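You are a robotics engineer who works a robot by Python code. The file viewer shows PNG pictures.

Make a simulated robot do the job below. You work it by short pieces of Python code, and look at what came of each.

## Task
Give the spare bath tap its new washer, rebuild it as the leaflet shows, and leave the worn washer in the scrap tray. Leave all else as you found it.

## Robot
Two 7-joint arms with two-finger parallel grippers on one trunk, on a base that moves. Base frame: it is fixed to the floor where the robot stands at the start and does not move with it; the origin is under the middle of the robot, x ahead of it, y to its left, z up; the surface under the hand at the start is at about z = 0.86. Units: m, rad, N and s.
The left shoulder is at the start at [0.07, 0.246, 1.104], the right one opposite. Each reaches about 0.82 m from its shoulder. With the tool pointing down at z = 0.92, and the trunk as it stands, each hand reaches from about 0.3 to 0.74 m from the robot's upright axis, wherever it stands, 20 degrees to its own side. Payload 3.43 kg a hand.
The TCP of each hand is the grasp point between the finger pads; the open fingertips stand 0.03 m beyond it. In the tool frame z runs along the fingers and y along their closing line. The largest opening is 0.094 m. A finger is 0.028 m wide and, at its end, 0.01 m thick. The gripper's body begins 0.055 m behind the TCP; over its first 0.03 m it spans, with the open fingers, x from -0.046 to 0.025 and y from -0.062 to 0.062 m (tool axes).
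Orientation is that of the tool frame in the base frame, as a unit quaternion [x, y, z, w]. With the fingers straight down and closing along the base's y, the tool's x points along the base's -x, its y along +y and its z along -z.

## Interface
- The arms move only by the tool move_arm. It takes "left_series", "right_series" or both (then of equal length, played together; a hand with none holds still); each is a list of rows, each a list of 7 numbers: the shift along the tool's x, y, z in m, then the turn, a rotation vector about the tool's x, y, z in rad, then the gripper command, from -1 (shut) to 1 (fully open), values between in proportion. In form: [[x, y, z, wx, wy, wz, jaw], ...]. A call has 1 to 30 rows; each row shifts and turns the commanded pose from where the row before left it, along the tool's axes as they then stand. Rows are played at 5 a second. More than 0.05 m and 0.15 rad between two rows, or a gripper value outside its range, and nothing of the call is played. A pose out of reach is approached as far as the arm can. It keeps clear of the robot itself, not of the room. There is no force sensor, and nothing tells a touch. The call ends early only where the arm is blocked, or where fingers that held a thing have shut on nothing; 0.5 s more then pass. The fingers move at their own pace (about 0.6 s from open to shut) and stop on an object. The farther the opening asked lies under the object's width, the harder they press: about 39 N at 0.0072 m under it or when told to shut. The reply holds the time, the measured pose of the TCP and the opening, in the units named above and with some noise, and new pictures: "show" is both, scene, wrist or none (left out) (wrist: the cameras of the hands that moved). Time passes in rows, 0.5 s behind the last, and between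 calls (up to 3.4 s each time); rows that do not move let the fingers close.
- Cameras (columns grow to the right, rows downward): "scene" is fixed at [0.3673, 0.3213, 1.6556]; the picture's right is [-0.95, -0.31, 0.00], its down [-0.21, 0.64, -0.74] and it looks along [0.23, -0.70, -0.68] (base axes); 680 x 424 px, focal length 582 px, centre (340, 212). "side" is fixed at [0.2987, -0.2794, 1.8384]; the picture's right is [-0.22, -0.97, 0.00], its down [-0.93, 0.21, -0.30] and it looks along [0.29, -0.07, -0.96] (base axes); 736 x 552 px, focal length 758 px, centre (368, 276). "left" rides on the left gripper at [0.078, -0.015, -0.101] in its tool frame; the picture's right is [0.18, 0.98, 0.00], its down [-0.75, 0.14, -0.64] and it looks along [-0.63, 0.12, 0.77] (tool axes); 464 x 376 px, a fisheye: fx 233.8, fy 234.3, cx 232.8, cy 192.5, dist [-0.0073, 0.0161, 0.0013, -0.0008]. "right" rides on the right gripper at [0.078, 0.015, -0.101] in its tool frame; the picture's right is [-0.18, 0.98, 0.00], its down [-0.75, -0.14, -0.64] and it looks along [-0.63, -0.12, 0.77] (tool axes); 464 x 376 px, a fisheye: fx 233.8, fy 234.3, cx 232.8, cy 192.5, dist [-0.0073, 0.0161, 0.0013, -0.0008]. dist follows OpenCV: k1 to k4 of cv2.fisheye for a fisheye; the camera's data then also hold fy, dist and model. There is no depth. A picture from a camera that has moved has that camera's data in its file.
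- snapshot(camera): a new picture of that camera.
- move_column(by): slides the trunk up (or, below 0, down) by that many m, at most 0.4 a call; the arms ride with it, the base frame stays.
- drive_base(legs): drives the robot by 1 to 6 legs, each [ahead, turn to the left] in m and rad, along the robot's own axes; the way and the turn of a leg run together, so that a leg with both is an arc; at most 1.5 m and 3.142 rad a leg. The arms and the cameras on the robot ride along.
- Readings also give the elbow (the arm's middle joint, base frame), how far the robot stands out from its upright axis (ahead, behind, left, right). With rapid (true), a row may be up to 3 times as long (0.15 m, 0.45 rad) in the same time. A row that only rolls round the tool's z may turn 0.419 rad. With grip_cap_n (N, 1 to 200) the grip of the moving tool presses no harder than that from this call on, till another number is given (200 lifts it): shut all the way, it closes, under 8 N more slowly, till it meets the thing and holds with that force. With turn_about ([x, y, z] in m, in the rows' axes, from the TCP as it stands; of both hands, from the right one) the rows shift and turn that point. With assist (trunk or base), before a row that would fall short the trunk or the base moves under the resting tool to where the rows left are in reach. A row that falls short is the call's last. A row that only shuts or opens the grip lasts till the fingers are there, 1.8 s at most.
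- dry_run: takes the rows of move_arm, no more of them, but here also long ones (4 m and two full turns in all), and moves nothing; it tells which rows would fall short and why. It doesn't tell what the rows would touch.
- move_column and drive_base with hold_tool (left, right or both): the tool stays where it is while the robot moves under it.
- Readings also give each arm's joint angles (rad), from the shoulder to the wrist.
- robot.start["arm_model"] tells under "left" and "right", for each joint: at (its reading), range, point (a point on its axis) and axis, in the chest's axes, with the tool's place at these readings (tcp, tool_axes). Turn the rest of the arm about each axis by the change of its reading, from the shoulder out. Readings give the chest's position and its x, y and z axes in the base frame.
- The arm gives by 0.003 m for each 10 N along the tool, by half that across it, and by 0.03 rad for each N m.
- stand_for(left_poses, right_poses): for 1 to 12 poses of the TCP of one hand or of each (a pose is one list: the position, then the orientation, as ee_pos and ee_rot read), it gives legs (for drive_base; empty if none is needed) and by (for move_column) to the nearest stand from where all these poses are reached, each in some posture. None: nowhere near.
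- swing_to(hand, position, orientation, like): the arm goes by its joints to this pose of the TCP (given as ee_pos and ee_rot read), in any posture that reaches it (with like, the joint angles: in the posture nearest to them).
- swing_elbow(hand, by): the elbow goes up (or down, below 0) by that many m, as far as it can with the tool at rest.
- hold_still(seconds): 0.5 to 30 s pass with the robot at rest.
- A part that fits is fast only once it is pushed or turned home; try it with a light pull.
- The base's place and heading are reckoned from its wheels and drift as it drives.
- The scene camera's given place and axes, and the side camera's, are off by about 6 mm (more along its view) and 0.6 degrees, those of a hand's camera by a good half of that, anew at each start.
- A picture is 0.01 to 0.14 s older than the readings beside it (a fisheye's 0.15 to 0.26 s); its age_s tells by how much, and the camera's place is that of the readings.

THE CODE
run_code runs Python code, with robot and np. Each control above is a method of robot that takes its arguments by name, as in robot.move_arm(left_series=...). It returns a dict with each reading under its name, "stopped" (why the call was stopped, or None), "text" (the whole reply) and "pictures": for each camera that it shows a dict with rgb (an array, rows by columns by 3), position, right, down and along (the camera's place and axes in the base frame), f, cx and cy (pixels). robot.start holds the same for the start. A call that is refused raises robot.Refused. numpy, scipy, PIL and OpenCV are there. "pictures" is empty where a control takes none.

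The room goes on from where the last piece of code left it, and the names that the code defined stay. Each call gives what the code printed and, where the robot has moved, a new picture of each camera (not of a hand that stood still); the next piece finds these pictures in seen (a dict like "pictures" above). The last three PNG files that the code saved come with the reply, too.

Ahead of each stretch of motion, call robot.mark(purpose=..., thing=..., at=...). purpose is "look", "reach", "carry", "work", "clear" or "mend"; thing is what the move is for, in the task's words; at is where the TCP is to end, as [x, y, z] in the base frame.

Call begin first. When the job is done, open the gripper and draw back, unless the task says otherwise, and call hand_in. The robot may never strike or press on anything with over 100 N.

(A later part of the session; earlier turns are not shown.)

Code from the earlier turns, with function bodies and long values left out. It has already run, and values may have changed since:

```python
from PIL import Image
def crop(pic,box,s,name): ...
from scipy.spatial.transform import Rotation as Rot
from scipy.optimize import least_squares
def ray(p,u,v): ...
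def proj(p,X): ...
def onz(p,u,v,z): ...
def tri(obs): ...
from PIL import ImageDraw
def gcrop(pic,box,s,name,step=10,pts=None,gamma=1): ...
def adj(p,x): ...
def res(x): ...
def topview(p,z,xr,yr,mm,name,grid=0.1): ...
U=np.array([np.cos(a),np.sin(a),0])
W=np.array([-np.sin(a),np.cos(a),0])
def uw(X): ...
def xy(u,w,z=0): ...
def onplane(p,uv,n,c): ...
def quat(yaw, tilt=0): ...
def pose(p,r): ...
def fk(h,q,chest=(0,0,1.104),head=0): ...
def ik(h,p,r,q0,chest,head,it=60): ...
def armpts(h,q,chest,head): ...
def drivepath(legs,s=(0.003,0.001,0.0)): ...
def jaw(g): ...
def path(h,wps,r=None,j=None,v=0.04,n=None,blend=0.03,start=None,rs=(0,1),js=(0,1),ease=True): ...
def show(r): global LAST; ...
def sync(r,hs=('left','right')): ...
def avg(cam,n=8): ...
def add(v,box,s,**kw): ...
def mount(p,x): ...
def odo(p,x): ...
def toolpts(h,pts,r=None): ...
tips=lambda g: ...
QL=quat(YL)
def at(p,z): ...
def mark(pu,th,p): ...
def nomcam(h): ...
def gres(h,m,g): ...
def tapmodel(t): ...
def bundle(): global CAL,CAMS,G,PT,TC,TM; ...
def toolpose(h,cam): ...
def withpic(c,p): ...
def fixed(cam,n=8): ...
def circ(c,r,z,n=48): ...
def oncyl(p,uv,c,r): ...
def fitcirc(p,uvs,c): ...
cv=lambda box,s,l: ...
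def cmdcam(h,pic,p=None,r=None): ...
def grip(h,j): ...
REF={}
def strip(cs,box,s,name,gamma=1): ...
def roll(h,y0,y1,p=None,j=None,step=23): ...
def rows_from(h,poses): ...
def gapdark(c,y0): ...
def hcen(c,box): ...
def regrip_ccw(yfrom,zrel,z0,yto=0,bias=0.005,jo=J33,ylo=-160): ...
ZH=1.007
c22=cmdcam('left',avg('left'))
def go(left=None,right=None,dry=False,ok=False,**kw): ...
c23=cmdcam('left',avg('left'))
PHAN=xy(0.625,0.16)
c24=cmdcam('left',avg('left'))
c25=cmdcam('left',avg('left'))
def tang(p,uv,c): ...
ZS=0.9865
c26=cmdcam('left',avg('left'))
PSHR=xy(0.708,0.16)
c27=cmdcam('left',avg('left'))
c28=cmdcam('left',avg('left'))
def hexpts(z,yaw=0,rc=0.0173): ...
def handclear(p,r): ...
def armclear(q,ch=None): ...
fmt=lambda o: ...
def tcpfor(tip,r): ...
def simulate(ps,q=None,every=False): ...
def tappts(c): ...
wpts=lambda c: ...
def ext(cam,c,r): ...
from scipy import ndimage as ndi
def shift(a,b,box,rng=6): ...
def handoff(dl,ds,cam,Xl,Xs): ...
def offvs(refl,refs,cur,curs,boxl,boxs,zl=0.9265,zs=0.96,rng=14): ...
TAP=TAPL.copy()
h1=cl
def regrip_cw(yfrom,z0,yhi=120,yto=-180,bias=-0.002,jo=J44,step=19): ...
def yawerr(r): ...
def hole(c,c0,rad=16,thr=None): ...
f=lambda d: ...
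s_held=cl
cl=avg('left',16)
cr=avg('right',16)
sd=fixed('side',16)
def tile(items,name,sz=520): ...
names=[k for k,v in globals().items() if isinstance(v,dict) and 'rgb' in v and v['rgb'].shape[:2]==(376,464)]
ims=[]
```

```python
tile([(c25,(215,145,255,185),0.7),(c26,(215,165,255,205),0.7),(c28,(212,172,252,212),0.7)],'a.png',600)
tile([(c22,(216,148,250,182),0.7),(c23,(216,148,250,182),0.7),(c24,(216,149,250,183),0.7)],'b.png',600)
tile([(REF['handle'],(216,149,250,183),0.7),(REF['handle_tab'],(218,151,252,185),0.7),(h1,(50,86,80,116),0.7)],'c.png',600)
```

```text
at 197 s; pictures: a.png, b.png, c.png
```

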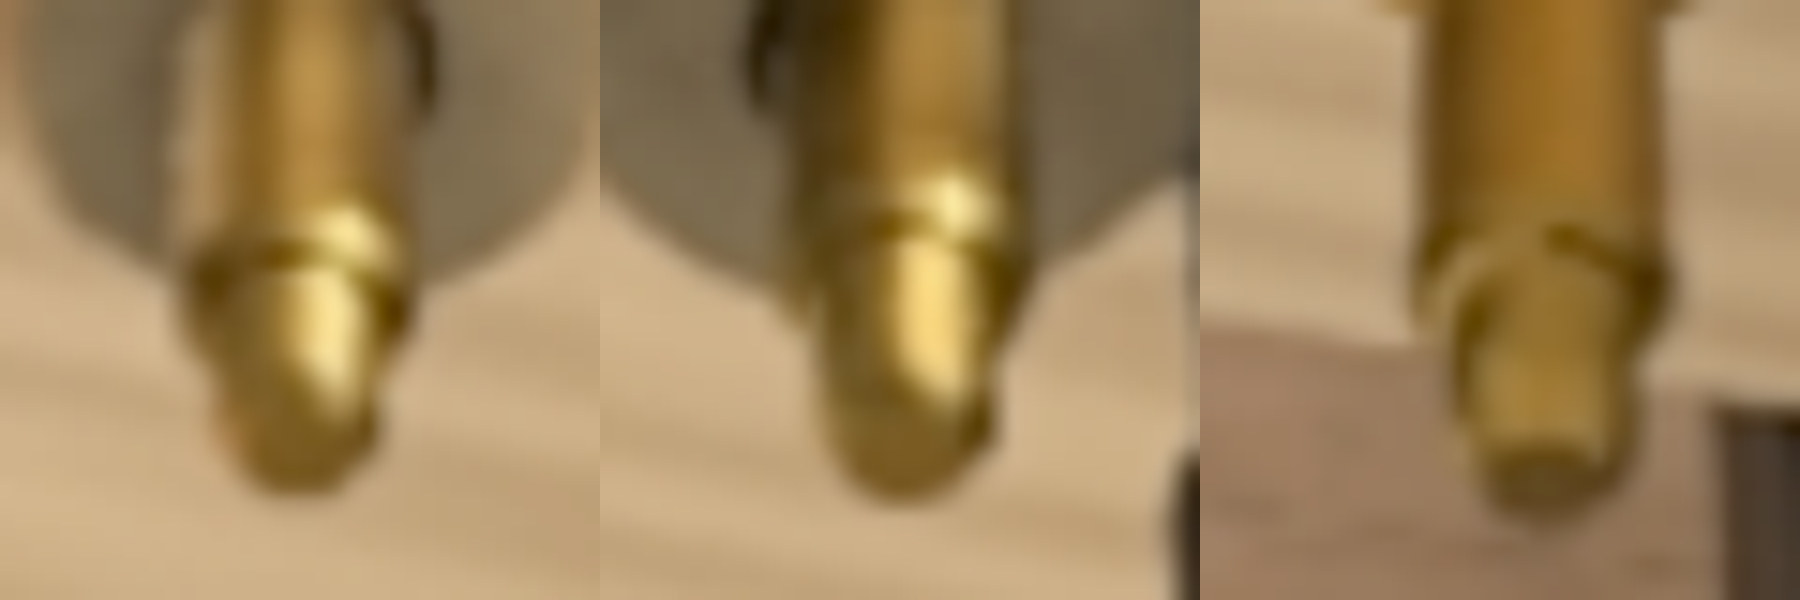

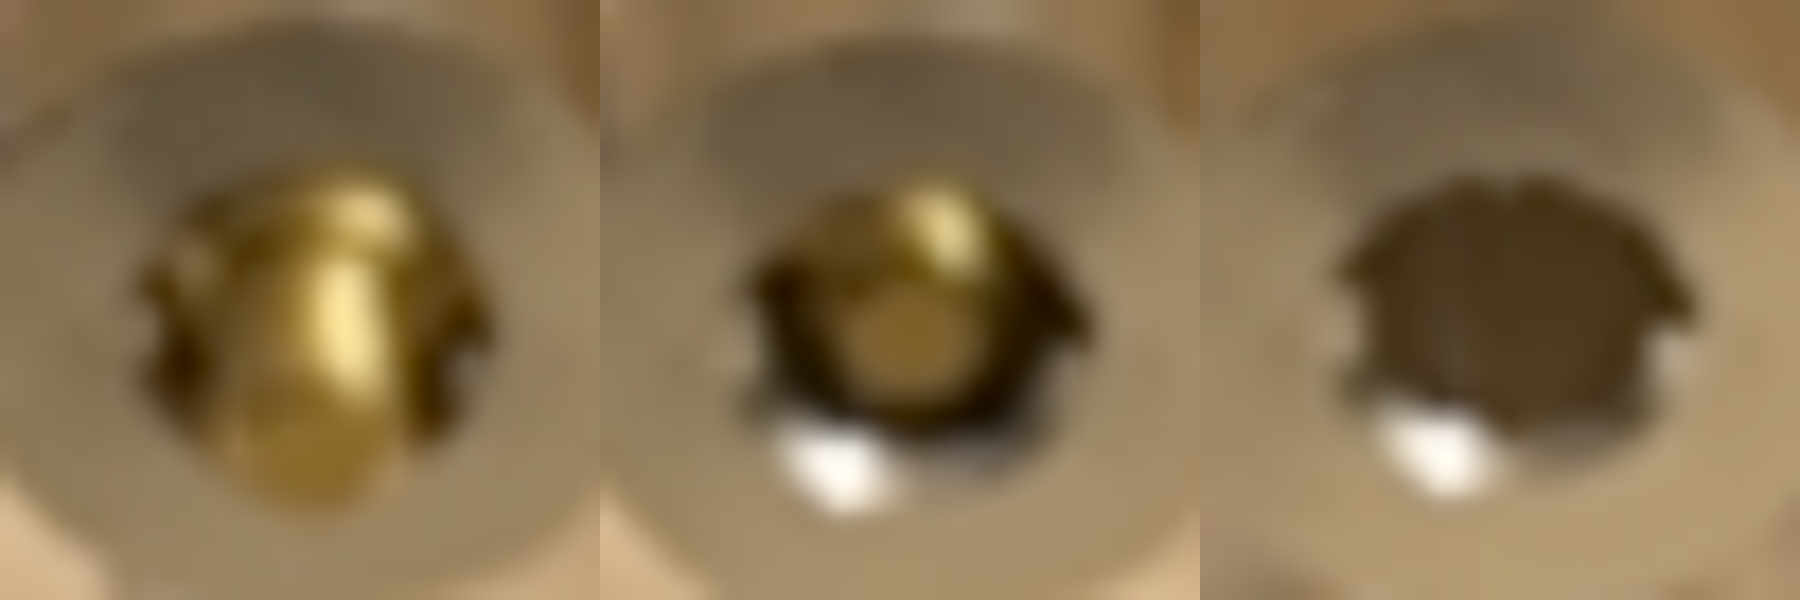

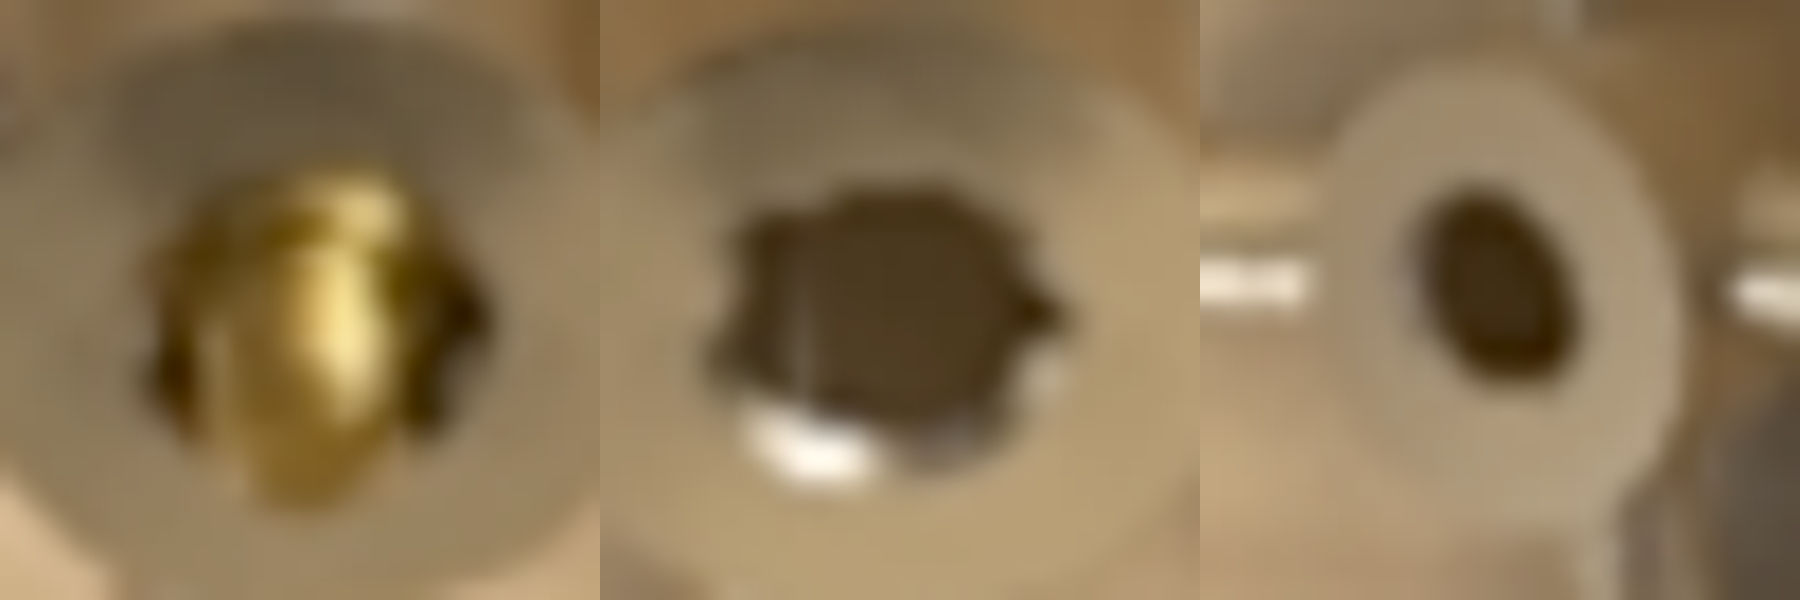

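```python
a=shift(c27,s_held,(220,152,250,182),6); b=shift(c27,s_held,(205,92,265,122),6); print(a,b)
cc=cmdcam('left',c27)
Xs=[onz(cc,234,168.5,0.91),onz(cc,235,100,0.865)]
f=lambda d:np.concatenate([proj(cc,X+d)-proj(cc,X)-o for X,o in zip(Xs,(a[0],b[0]))])
s=least_squares(f,np.zeros(3),x_scale=0.001); print('in hand shift',s.x*1000,s.fun.round(2))
mark('carry','shroud',at(TAP,ZS))
r=go(path('left',[at(PSHR,1.04),at(TAP,1.095),at(TAP,1.036)],v=0.03,blend=0.04)+[[at(TAP,1.036),QL,-1]]*2)
cl=avg('left',8); cr=avg('right',8); s_over=cl
Image.fromarray(cl['rgb']).crop((130,40,340,240)).resize((1050,1000),Image.BICUBIC).save('a.png')
gcrop(cr,(225,130,295,220),10,'b.png',gamma=0.8)
```

```text
(array([-0.0509, -3.4393]), np.float64(0.93062486001106)) (array([-1.5036, -0.0531]), np.float64(0.44403747594126486))
in hand shift [ 1.8383 -0.6991 -6.3748] [-0.7  -0.01  0.84  0.01]
t 200.2 stopped None base [0.1596, -0.2745, 0.075] chest [0.1551, -0.276, 1.2364]
left [ 0.5906 -0.2024  1.0376] err mm [-1.3  0.   1.6] rot [ 0.     0.002 -0.002] gap 0.0301 q [2.218, 0.262, 0.873, 1.847, -0.675, -1.18, 1.084] elb [0.442, 0.0469, 1.3916]
right [ 0.5278 -0.4294  1.1887] err mm [-2.2  0.6 -1.3] rot [-0.001 -0.002 -0.001] gap 0.0939 q [2.496, 1.157, 1.096, 2.314, -0.525, -1.707, 0.461] elb [0.3556, -0.7636, 1.3409]
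at 200 s; pictures: scene, left, side, a.png, b.png
```

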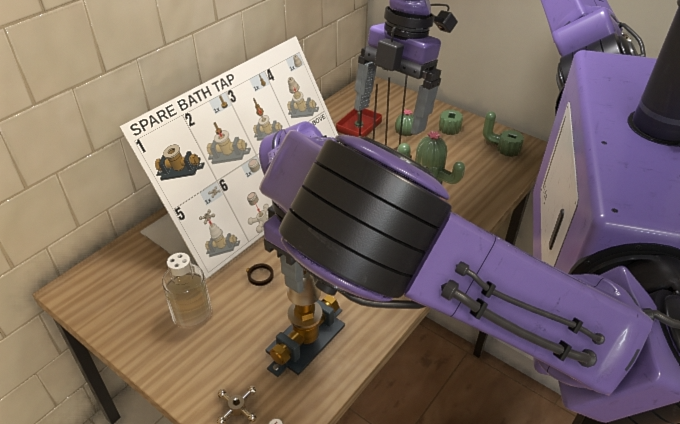

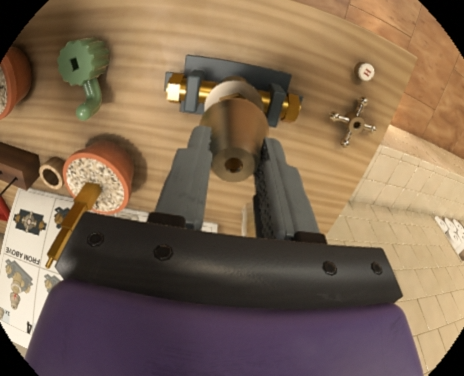

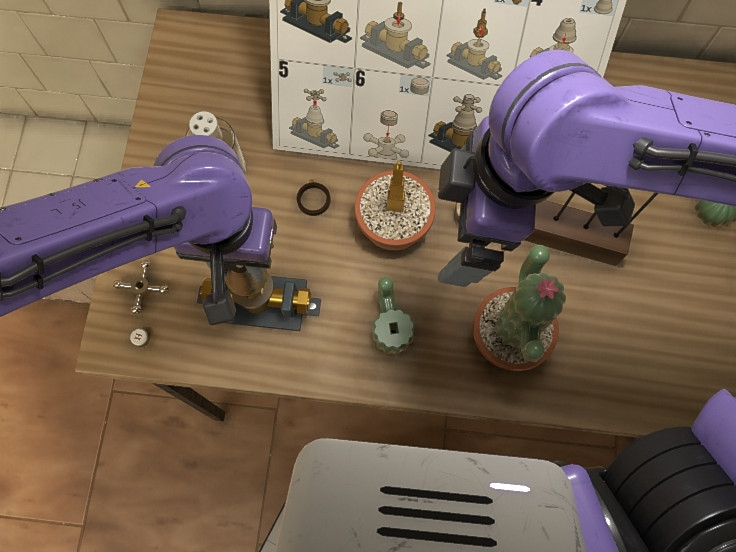

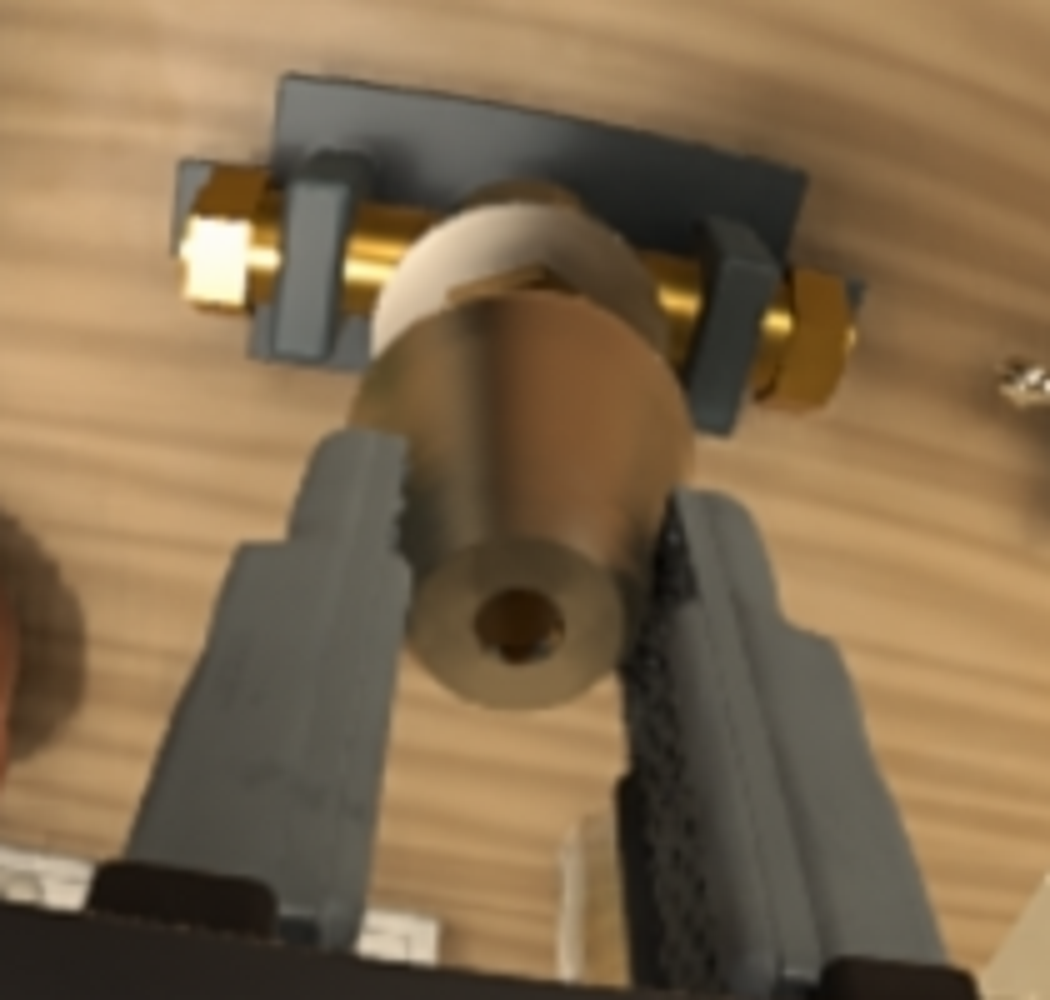

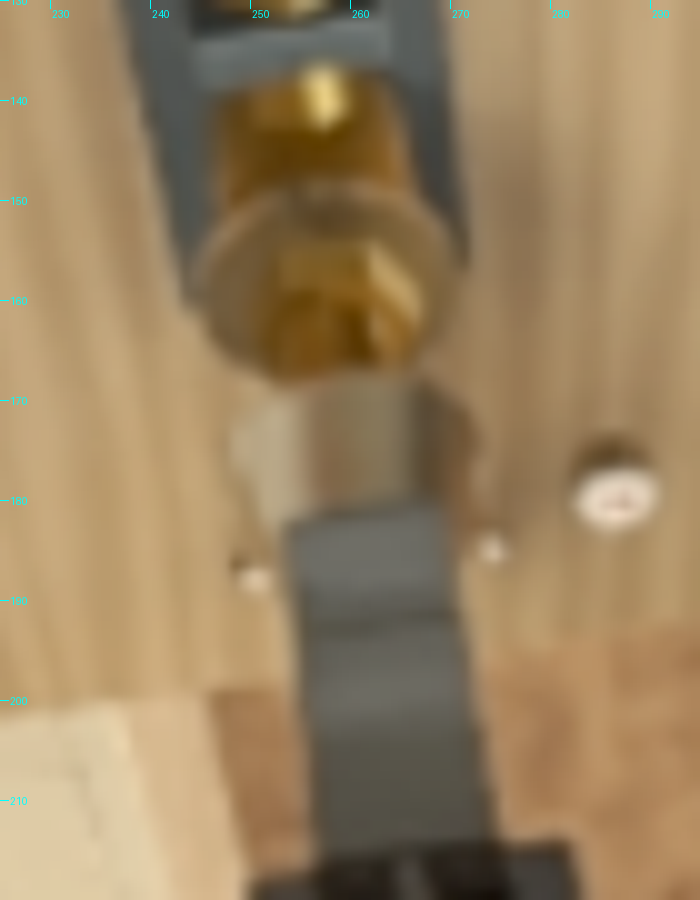

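```python
print(TM)
def fitpose(ref,cur,pref,pcur,patches,rref=QL,rcur=QL,rot=True):
    """direct alignment: returns the TCP position of cur given ref TCP position pref"""
    f=lambda c,s:(lambda g:ndi.gaussian_filter(g,s)-ndi.gaussian_filter(g,3.5*s))(np.log(c['rgb'].astype(float).mean(2)+12))
    cref=cmdcam('left',ref,np.array(pref),rref); Xs=[];Ps=[]
    for box,z in patches:
        Y,X=np.mgrid[box[1]:box[3],box[0]:box[2]]; P=np.c_[X.ravel(),Y.ravel()]+.5
        Ps.append(P); Xs.append(np.array([onz(cref,u,v,z) for u,v in P]))
    x=np.zeros(6)
    for s_ in (2.5,1.4,0.8):
        A,B=f(ref,s_),f(cur,s_)
        T=[ndi.map_coordinates(A,[P[:,1]-.5,P[:,0]-.5],order=1) for P in Ps]
        def res(x):
            cc=cmdcam('left',cur,np.array(pcur)+x[:3]/1000,Rot.from_rotvec(x[3:]/1000)*rcur); o=[]
            for X,t in zip(Xs,T):
                q=proj(cc,X); o.append(ndi.map_coordinates(B,[q[:,1]-.5,q[:,0]-.5],order=1)-t)
            return np.r_[np.concatenate(o),x[3:]*(0.02 if rot else 10)]
        s=least_squares(res,x,loss='soft_l1',f_scale=0.05,diff_step=None,x_scale=1.0); x=s.x
    return np.array(pcur)+x[:3]/1000,x[3:]/1000,np.std(s.fun)
PAT=[((25,35,95,100),0.875),((165,55,300,85),0.864),((375,68,402,97),0.868),((345,112,395,170),0.868),((45,155,125,205),0.905),((148,82,178,122),0.895),((295,105,320,145),0.895)]
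print(fitpose(REF['shroud'],s_over,(0.5934,-0.2021,0.9872),(0.5906,-0.2024,1.0376),PAT))
print(fitpose(REF['shroud'],s_over,(0.5934,-0.2021,0.9872),(0.5906,-0.2024,1.0376),PAT,rot=False))
cc=cmdcam('left',REF['shroud'],np.array((0.5934,-0.2021,0.9872)),QL)
for z in (0.968,0.970,0.972,0.974): print(z,proj(cc,at((0.5934,-0.2021),z)),onz(cc,235,166.8,z),onz(cc,234,168.4,z),onz(cc,233.7,165.1,z-0.0014))
sc=fixed('scene',12); gcrop(sc,(270,265,340,345),12,'a.png',gamma=0.8,pts=[at(TM,z) for z in np.arange(0.9265,1.03,0.01)])
```

```text
[ 0.5924 -0.2023 -0.3444  1.0066  0.9853  0.0314  0.0347  0.0598  0.8625]
(array([ 0.5923, -0.2012,  1.0383]), array([-0.0036, -0.006 , -0.0019]), np.float64(0.05866557144040663))
(array([ 0.5932, -0.202 ,  1.0385]), array([-0., -0., -0.]), np.float64(0.058567656584330385))
0.968 [234.0319 161.2142] [ 0.5973 -0.2021  0.968 ] [ 0.5983 -0.2029  0.968 ] [ 0.5969 -0.2028  0.9666]
0.97 [234.0402 163.0898] [ 0.596  -0.2019  0.97  ] [ 0.597  -0.2027  0.97  ] [ 0.5956 -0.2026  0.9686]
0.972 [234.0486 165.0138] [ 0.5947 -0.2018  0.972 ] [ 0.5956 -0.2025  0.972 ] [ 0.5943 -0.2024  0.9706]
0.974 [234.0572 166.988 ] [ 0.5934 -0.2016  0.974 ] [ 0.5943 -0.2023  0.974 ] [ 0.593  -0.2022  0.9726]
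at 200 s; pictures: a.png
```

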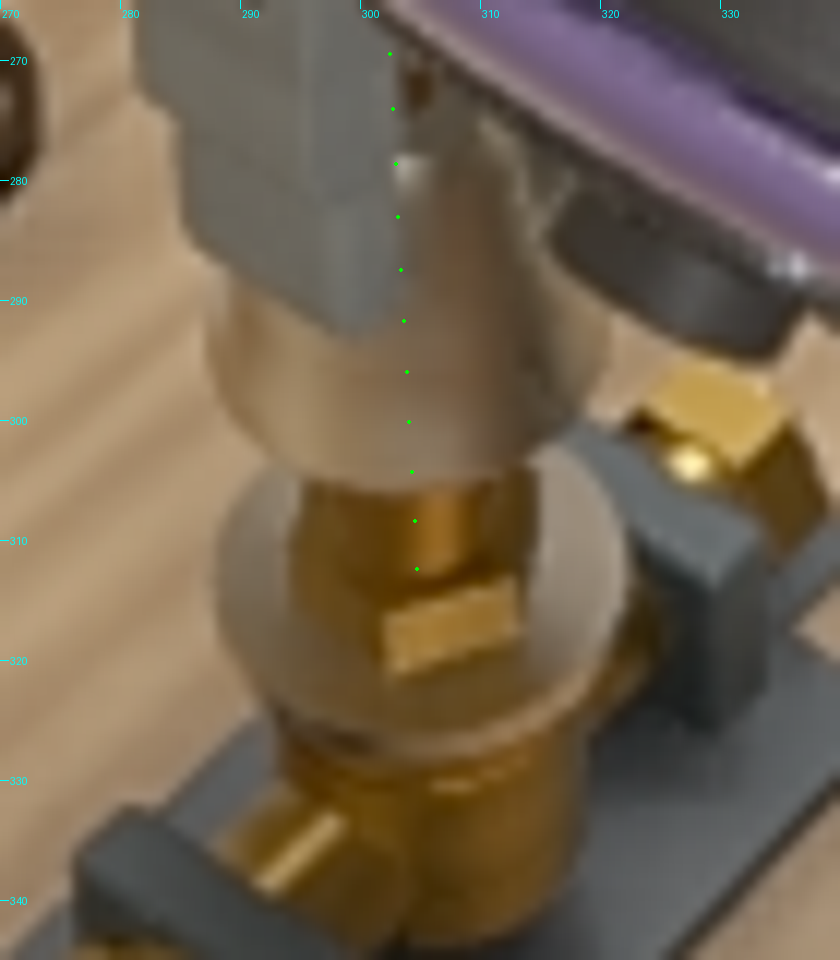

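```python
PS=TAP+np.array([0.0006,0,0])
r=go(path('left',[at(PS,0.999)],v=0.007))
lag=r['left_ee_pos'][2]-0.999
if lag<0.002:
    r=go(path('left',[at(PS,0.9865)],v=0.005)+[[at(PS,0.9865),QL,-1]])
cl=avg('left',8); s_down=cl
strip([REF['shroud'],cl],(160,80,310,220),6,'b.png',gamma=0.8)
sc=fixed('scene',12); gcrop(sc,(270,265,340,345),12,'a.png',gamma=0.8)
```

```text
t 202.0 stopped None base [0.1596, -0.2745, 0.075] chest [0.1547, -0.2758, 1.2364]
left [ 0.5925 -0.2027  1.0008] err mm [-0.  -0.3  1.8] rot [ 0.     0.002 -0.002] gap 0.0301 q [2.155, 0.227, 0.826, 1.831, -0.752, -1.091, 1.075] elb [0.4525, 0.0373, 1.3749]
right [ 0.5273 -0.4293  1.1888] err mm [-2.7  0.7 -1.2] rot [-0.003 -0.003 -0.001] gap 0.0939 q [2.496, 1.157, 1.096, 2.314, -0.525, -1.707, 0.461] elb [0.3556, -0.7636, 1.3409]
t 203.0 stopped None base [0.1596, -0.2745, 0.075] chest [0.1545, -0.275, 1.2362]
left [ 0.5927 -0.2033  0.9904] err mm [ 0.2 -0.9  3.9] rot [ 0.001  0.004 -0.002] gap 0.0301 q [2.138, 0.215, 0.813, 1.822, -0.77, -1.07, 1.072] elb [0.456, 0.0371, 1.3745]
right [ 0.5262 -0.4295  1.1885] err mm [-3.8  0.5 -1.5] rot [-0.003 -0.003 -0.001] gap 0.0939 q [2.496, 1.157, 1.096, 2.314, -0.525, -1.705, 0.461] elb [0.3556, -0.7636, 1.3409]
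at 203 s; pictures: scene, left, side, b.png, a.png
```

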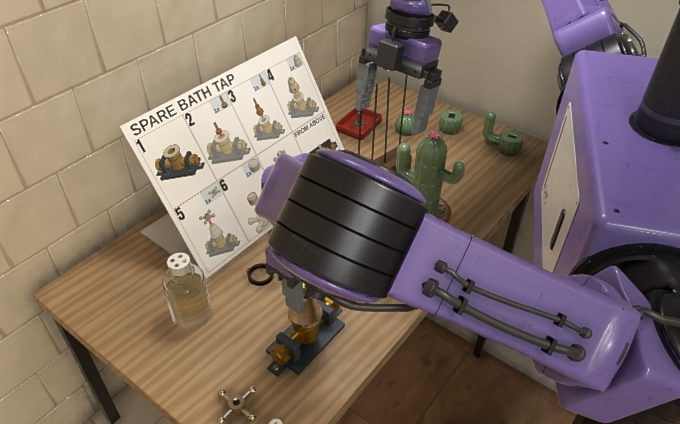

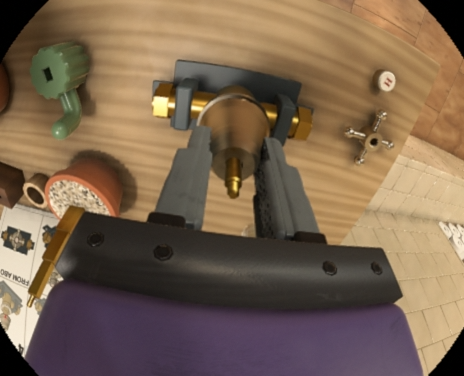

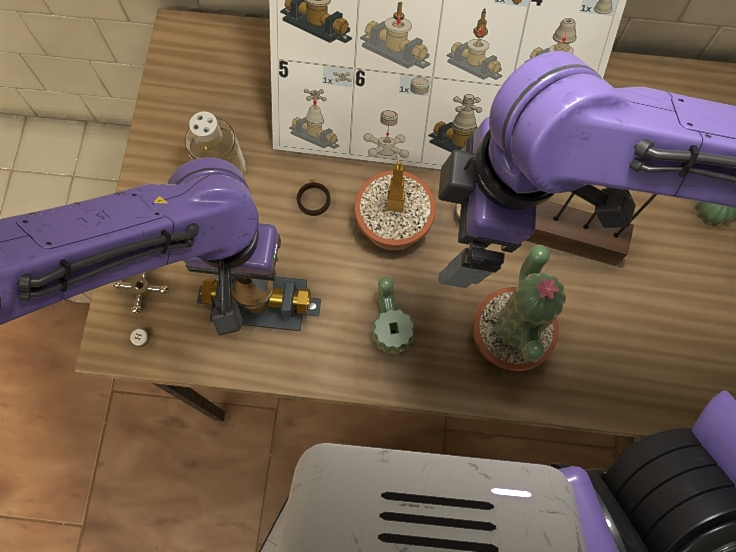

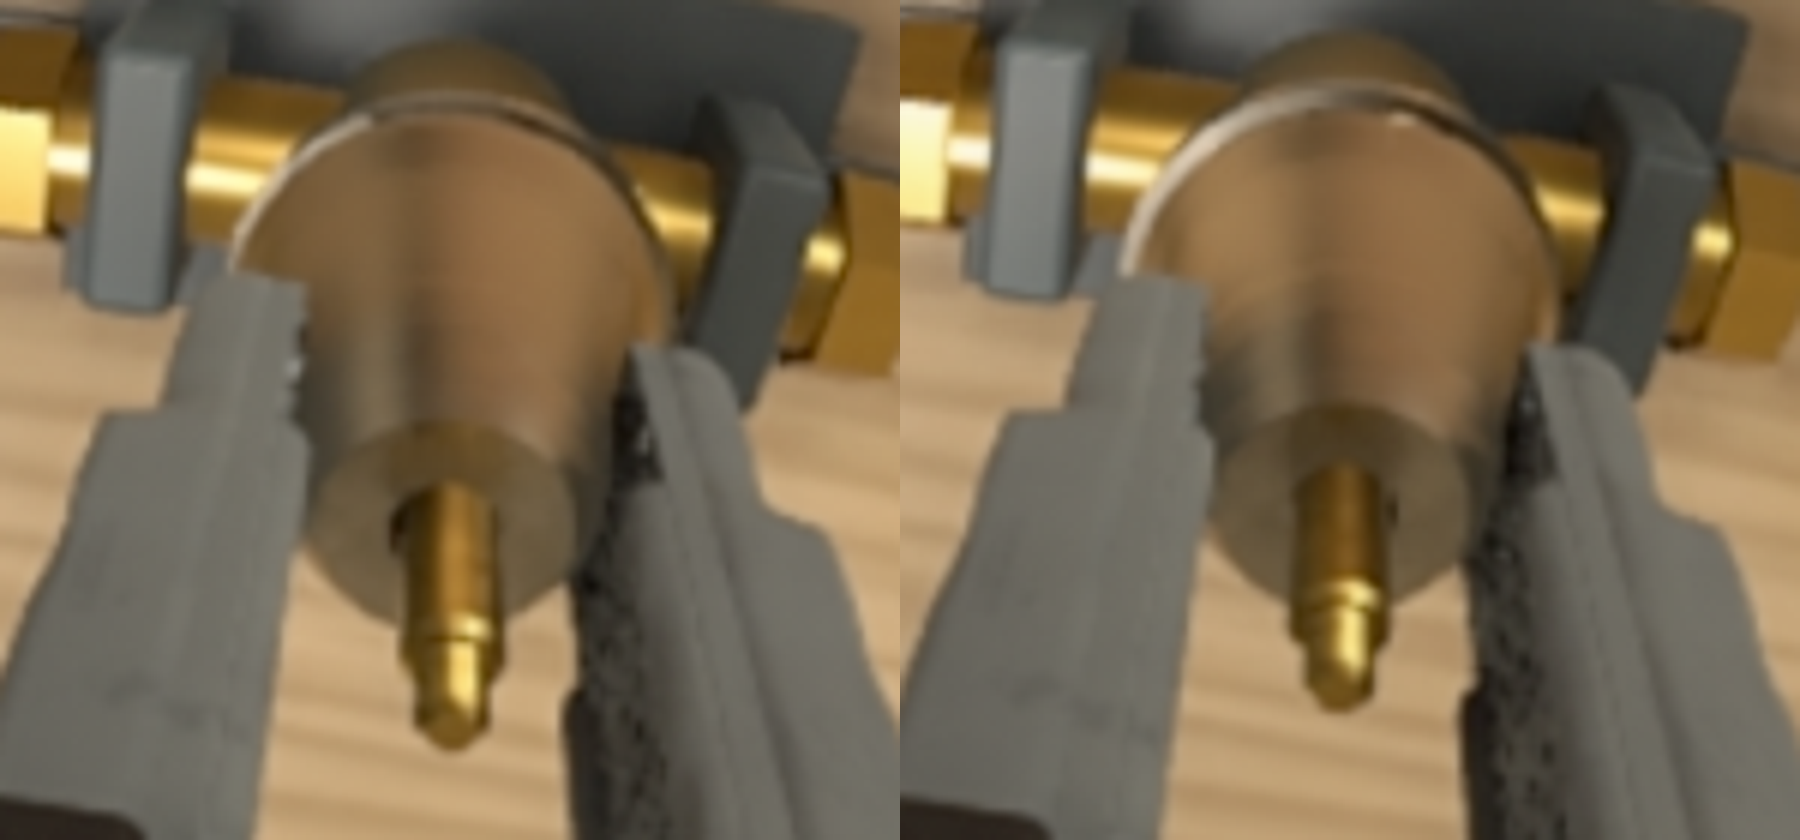

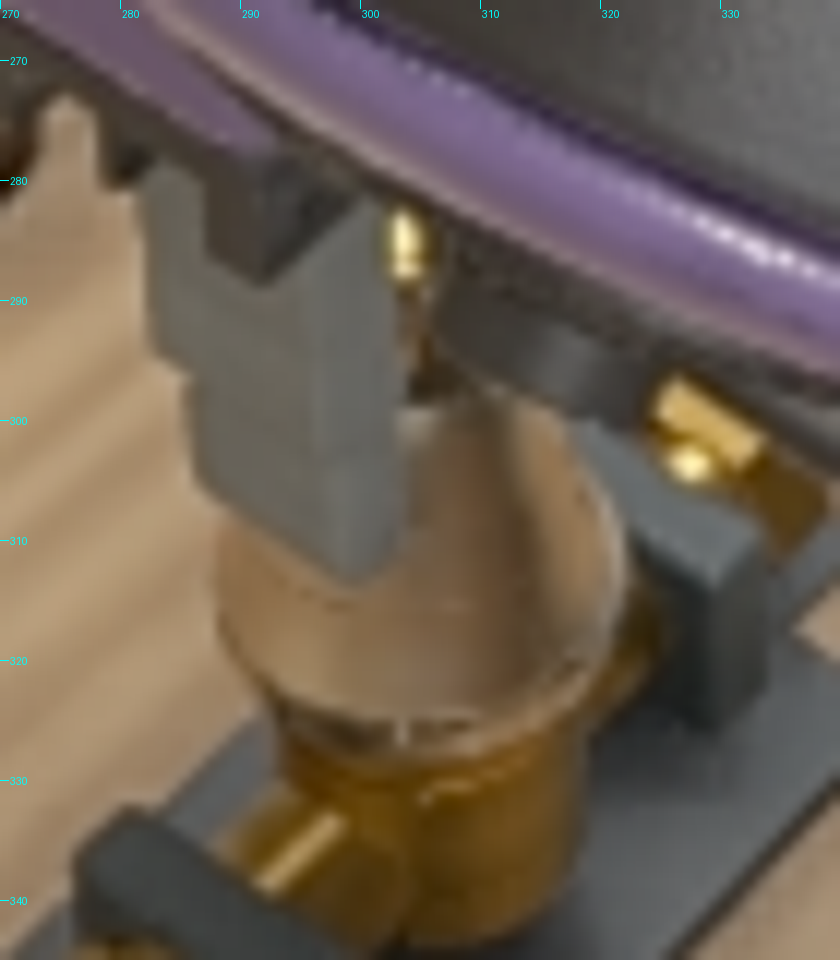

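```python
mark('work','shroud',at(PS,0.9835))
r=go([[at(PS,0.9835),QL,-1]])
s_press=avg('left',6)
J88=jaw(0.088)
mark('clear','shroud',at(TAP,1.046))
a=[[at(PS,0.989),QL,jaw(0.05)]]
a+=path('left',[at(TAP,1.046)],j=J88,start=a[-1],v=0.03)
r=go(a)
s_after=avg('left',6)
mark('reach','cross handle',at(PHAN,0.8915))
r=go(path('left',[at(PHAN,1.03),at(PHAN,0.8915)],v=0.035,blend=0.05)+[[at(PHAN,0.8915),QL,J88]]*2)
cl=avg('left',6); h_pick=cl
strip([REF['handle_tab'],cl],(140,85,330,225),5,'b.png',gamma=0.8)
strip([s_press,s_after],(160,60,310,220),5,'a.png',gamma=0.8)
```

```text
t 203.6 stopped None base [0.1596, -0.2745, 0.075] chest [0.1526, -0.274, 1.2364]
left [ 0.5926 -0.2033  0.9904] err mm [ 0.1 -0.9  6.9] rot [-0.002 -0.002 -0.002] gap 0.0301 q [2.126, 0.223, 0.826, 1.822, -0.787, -1.08, 1.086] elb [0.4578, 0.0384, 1.3671]
right [ 0.5256 -0.4307  1.1901] err mm [-4.4 -0.7  0.1] rot [-0.001 -0.004 -0.003] gap 0.0939 q [2.496, 1.157, 1.096, 2.314, -0.525, -1.705, 0.461] elb [0.3556, -0.7636, 1.3409]
t 204.9 stopped None base [0.1596, -0.2745, 0.075] chest [0.1552, -0.2757, 1.2357]
left [ 0.5927 -0.2021  1.0483] err mm [0.8 0.3 2.3] rot [-0.    -0.002 -0.   ] gap 0.088 q [2.238, 0.274, 0.883, 1.848, -0.656, -1.204, 1.084] elb [0.4366, 0.0493, 1.3964]
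right [ 0.5285 -0.4301  1.1888] err mm [-1.5 -0.1 -1.2] rot [ 0.001  0.002 -0.001] gap 0.0939 q [2.496, 1.157, 1.096, 2.314, -0.524, -1.707, 0.461] elb [0.3556, -0.7636, 1.3409]
t 207.2 stopped None base [0.1596, -0.2745, 0.075] chest [0.1552, -0.2757, 1.2356]
left [ 0.6455 -0.0525  0.8913] err mm [ 2.6  1.9 -0.2] rot [ 0.     0.    -0.002] gap 0.088 q [1.902, 0.494, 0.665, 1.665, -1.002, -0.972, 0.745] elb [0.4543, 0.1168, 1.2992]
right [ 0.5286 -0.43    1.1888] err mm [-1.4  0.  -1.2] rot [ 0.001  0.002 -0.001] gap 0.0939 q [2.498, 1.157, 1.096, 2.314, -0.524, -1.707, 0.461] elb [0.3556, -0.7636, 1.3409]
at 207 s; pictures: scene, left, side, b.png, a.png
```

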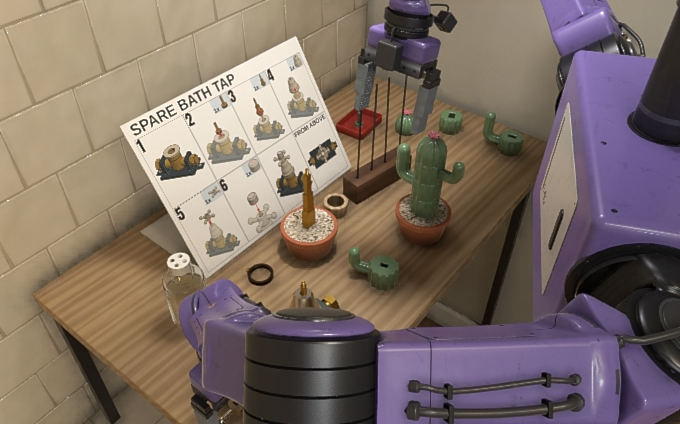

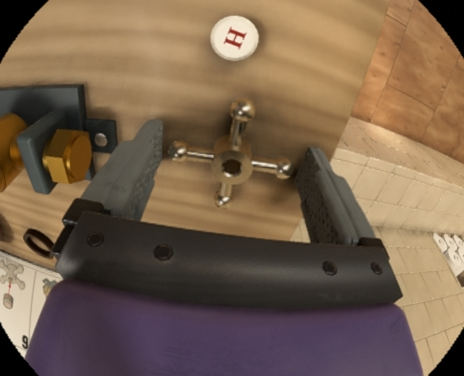

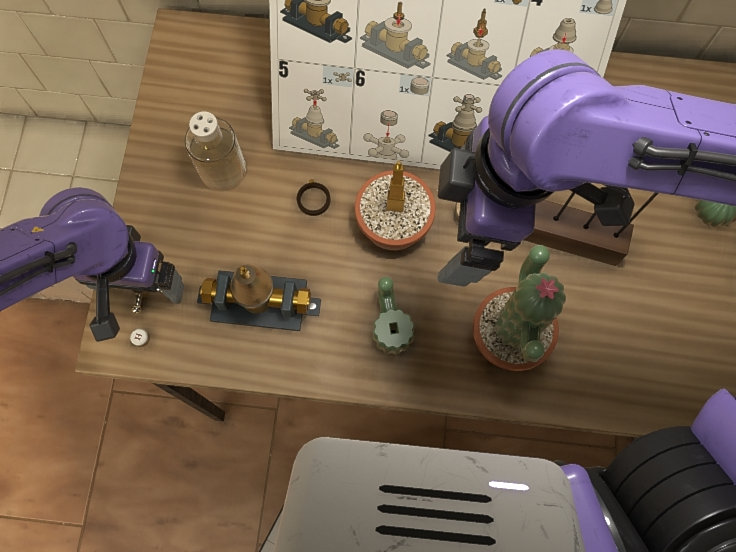

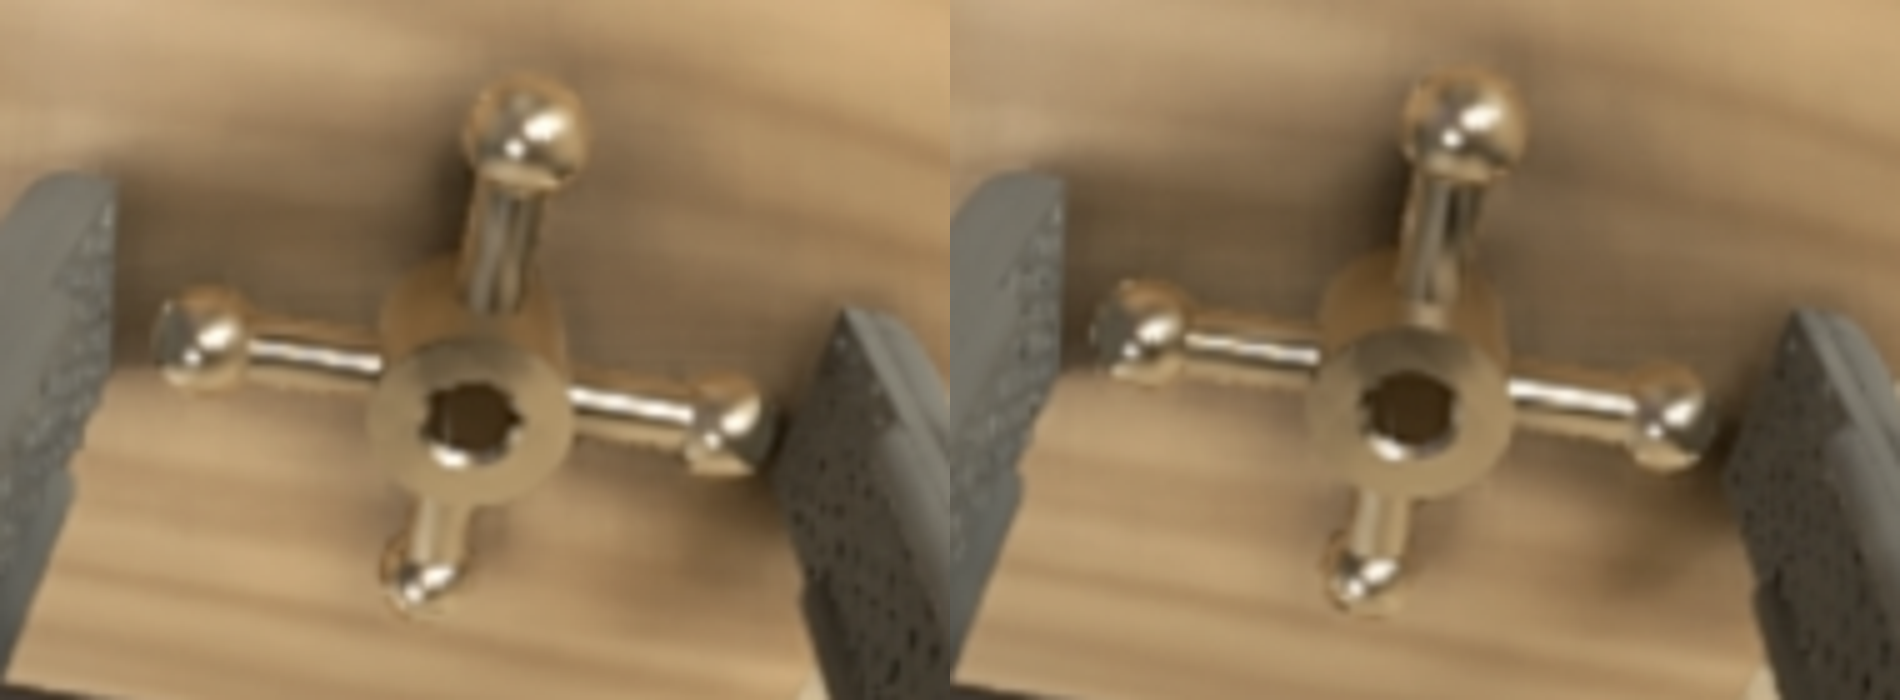

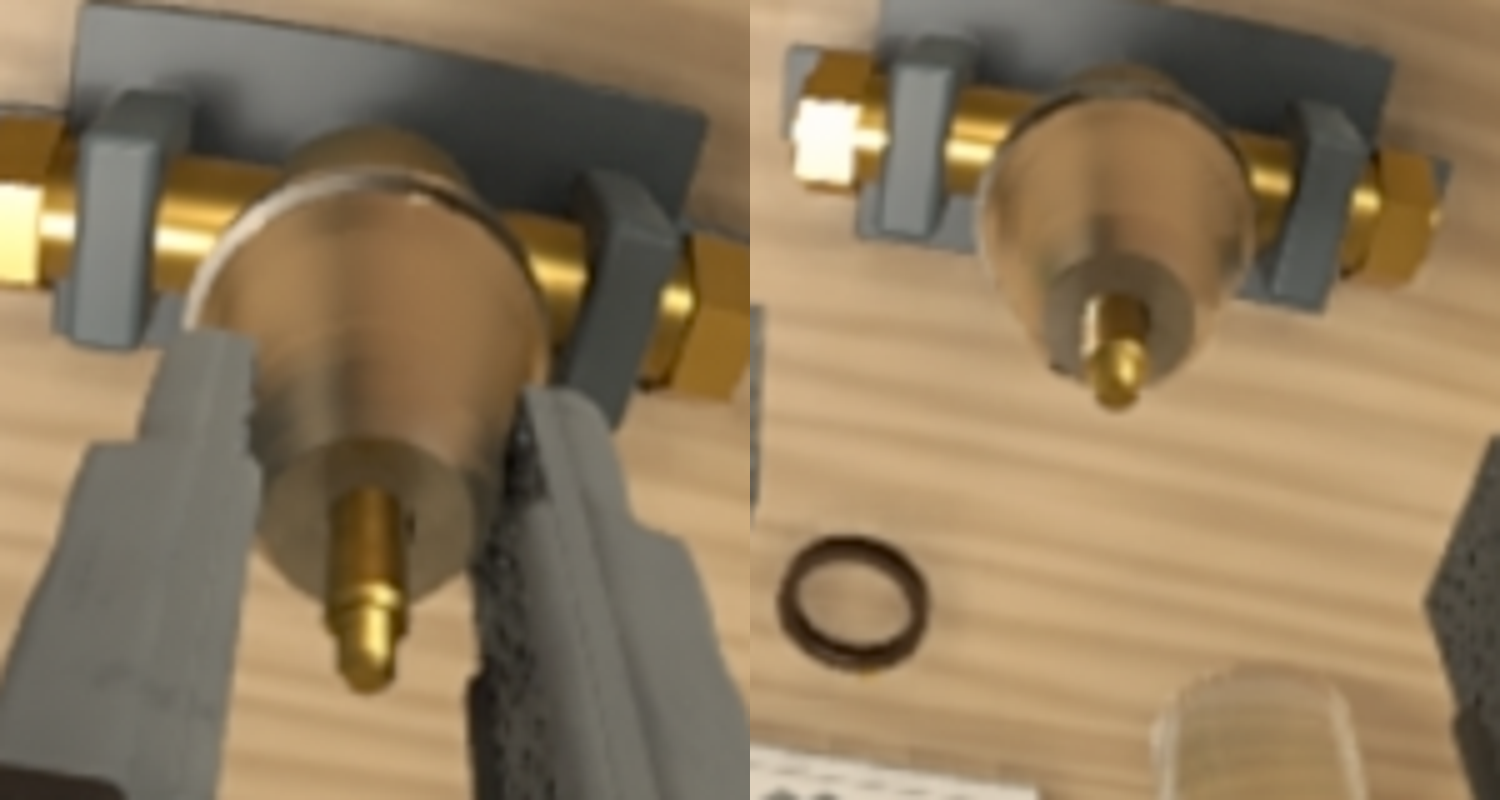

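```python
PH=PHAN-0.0008*U-0.001*W
r=go([[at(PH,0.8915),QL,jaw(0.084)],[at(PH,0.8915),QL,-1]],grip_cap_n=35)
h_held=avg('left',6)
assert 0.071<r['left_finger_gap']<0.076
mark('carry','cross handle',at(TAP,ZH))
PS=TAP+np.array([0.0005,0.0003,0])
r=go(path('left',[at(PH,1.02),at(PS,1.075),at(PS,1.040)],v=0.03,blend=0.03)+[[at(PS,1.040),QL,-1]]*2)
cl=avg('left',8); h_over=cl; cr=avg('right',8)
strip([REF['handle'],h_held,cl],(165,85,305,225),4,'b.png',gamma=0.8)
sc=fixed('scene',12); gcrop(sc,(270,255,340,335),12,'a.png',gamma=0.8,pts=[at(TM,z) for z in np.arange(0.9265,1.03,0.01)])
gcrop(cr,(225,130,295,220),10,'c.png',gamma=0.8)
```

```text
t 208.1 stopped None base [0.1596, -0.2745, 0.075] chest [0.1553, -0.2757, 1.2356]
left [ 0.6435 -0.0533  0.8918] err mm [1.7 1.8 0.3] rot [ 0.     0.    -0.002] gap 0.0736 q [1.904, 0.494, 0.663, 1.669, -1.005, -0.969, 0.749] elb [0.4543, 0.1168, 1.2992]
right [ 0.5286 -0.43    1.1887] err mm [-1.4  0.  -1.3] rot [ 0.001  0.002 -0.001] gap 0.0939 q [2.496, 1.157, 1.096, 2.314, -0.524, -1.707, 0.461] elb [0.3556, -0.7636, 1.3409]
t 211.1 stopped None base [0.1596, -0.2745, 0.075] chest [0.1554, -0.2755, 1.2354]
left [ 0.5937 -0.2001  1.0388] err mm [ 1.3  2.  -1.2] rot [-0.    -0.002 -0.   ] gap 0.0736 q [2.234, 0.262, 0.862, 1.847, -0.663, -1.175, 1.07] elb [0.4366, 0.0456, 1.3934]
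right [ 0.5287 -0.4298  1.1888] err mm [-1.3  0.2 -1.2] rot [ 0.001  0.002 -0.001] gap 0.0939 q [2.498, 1.157, 1.096, 2.313, -0.524, -1.707, 0.461] elb [0.3556, -0.7636, 1.3409]
at 211 s; pictures: scene, left, side, b.png, a.png, c.png
```

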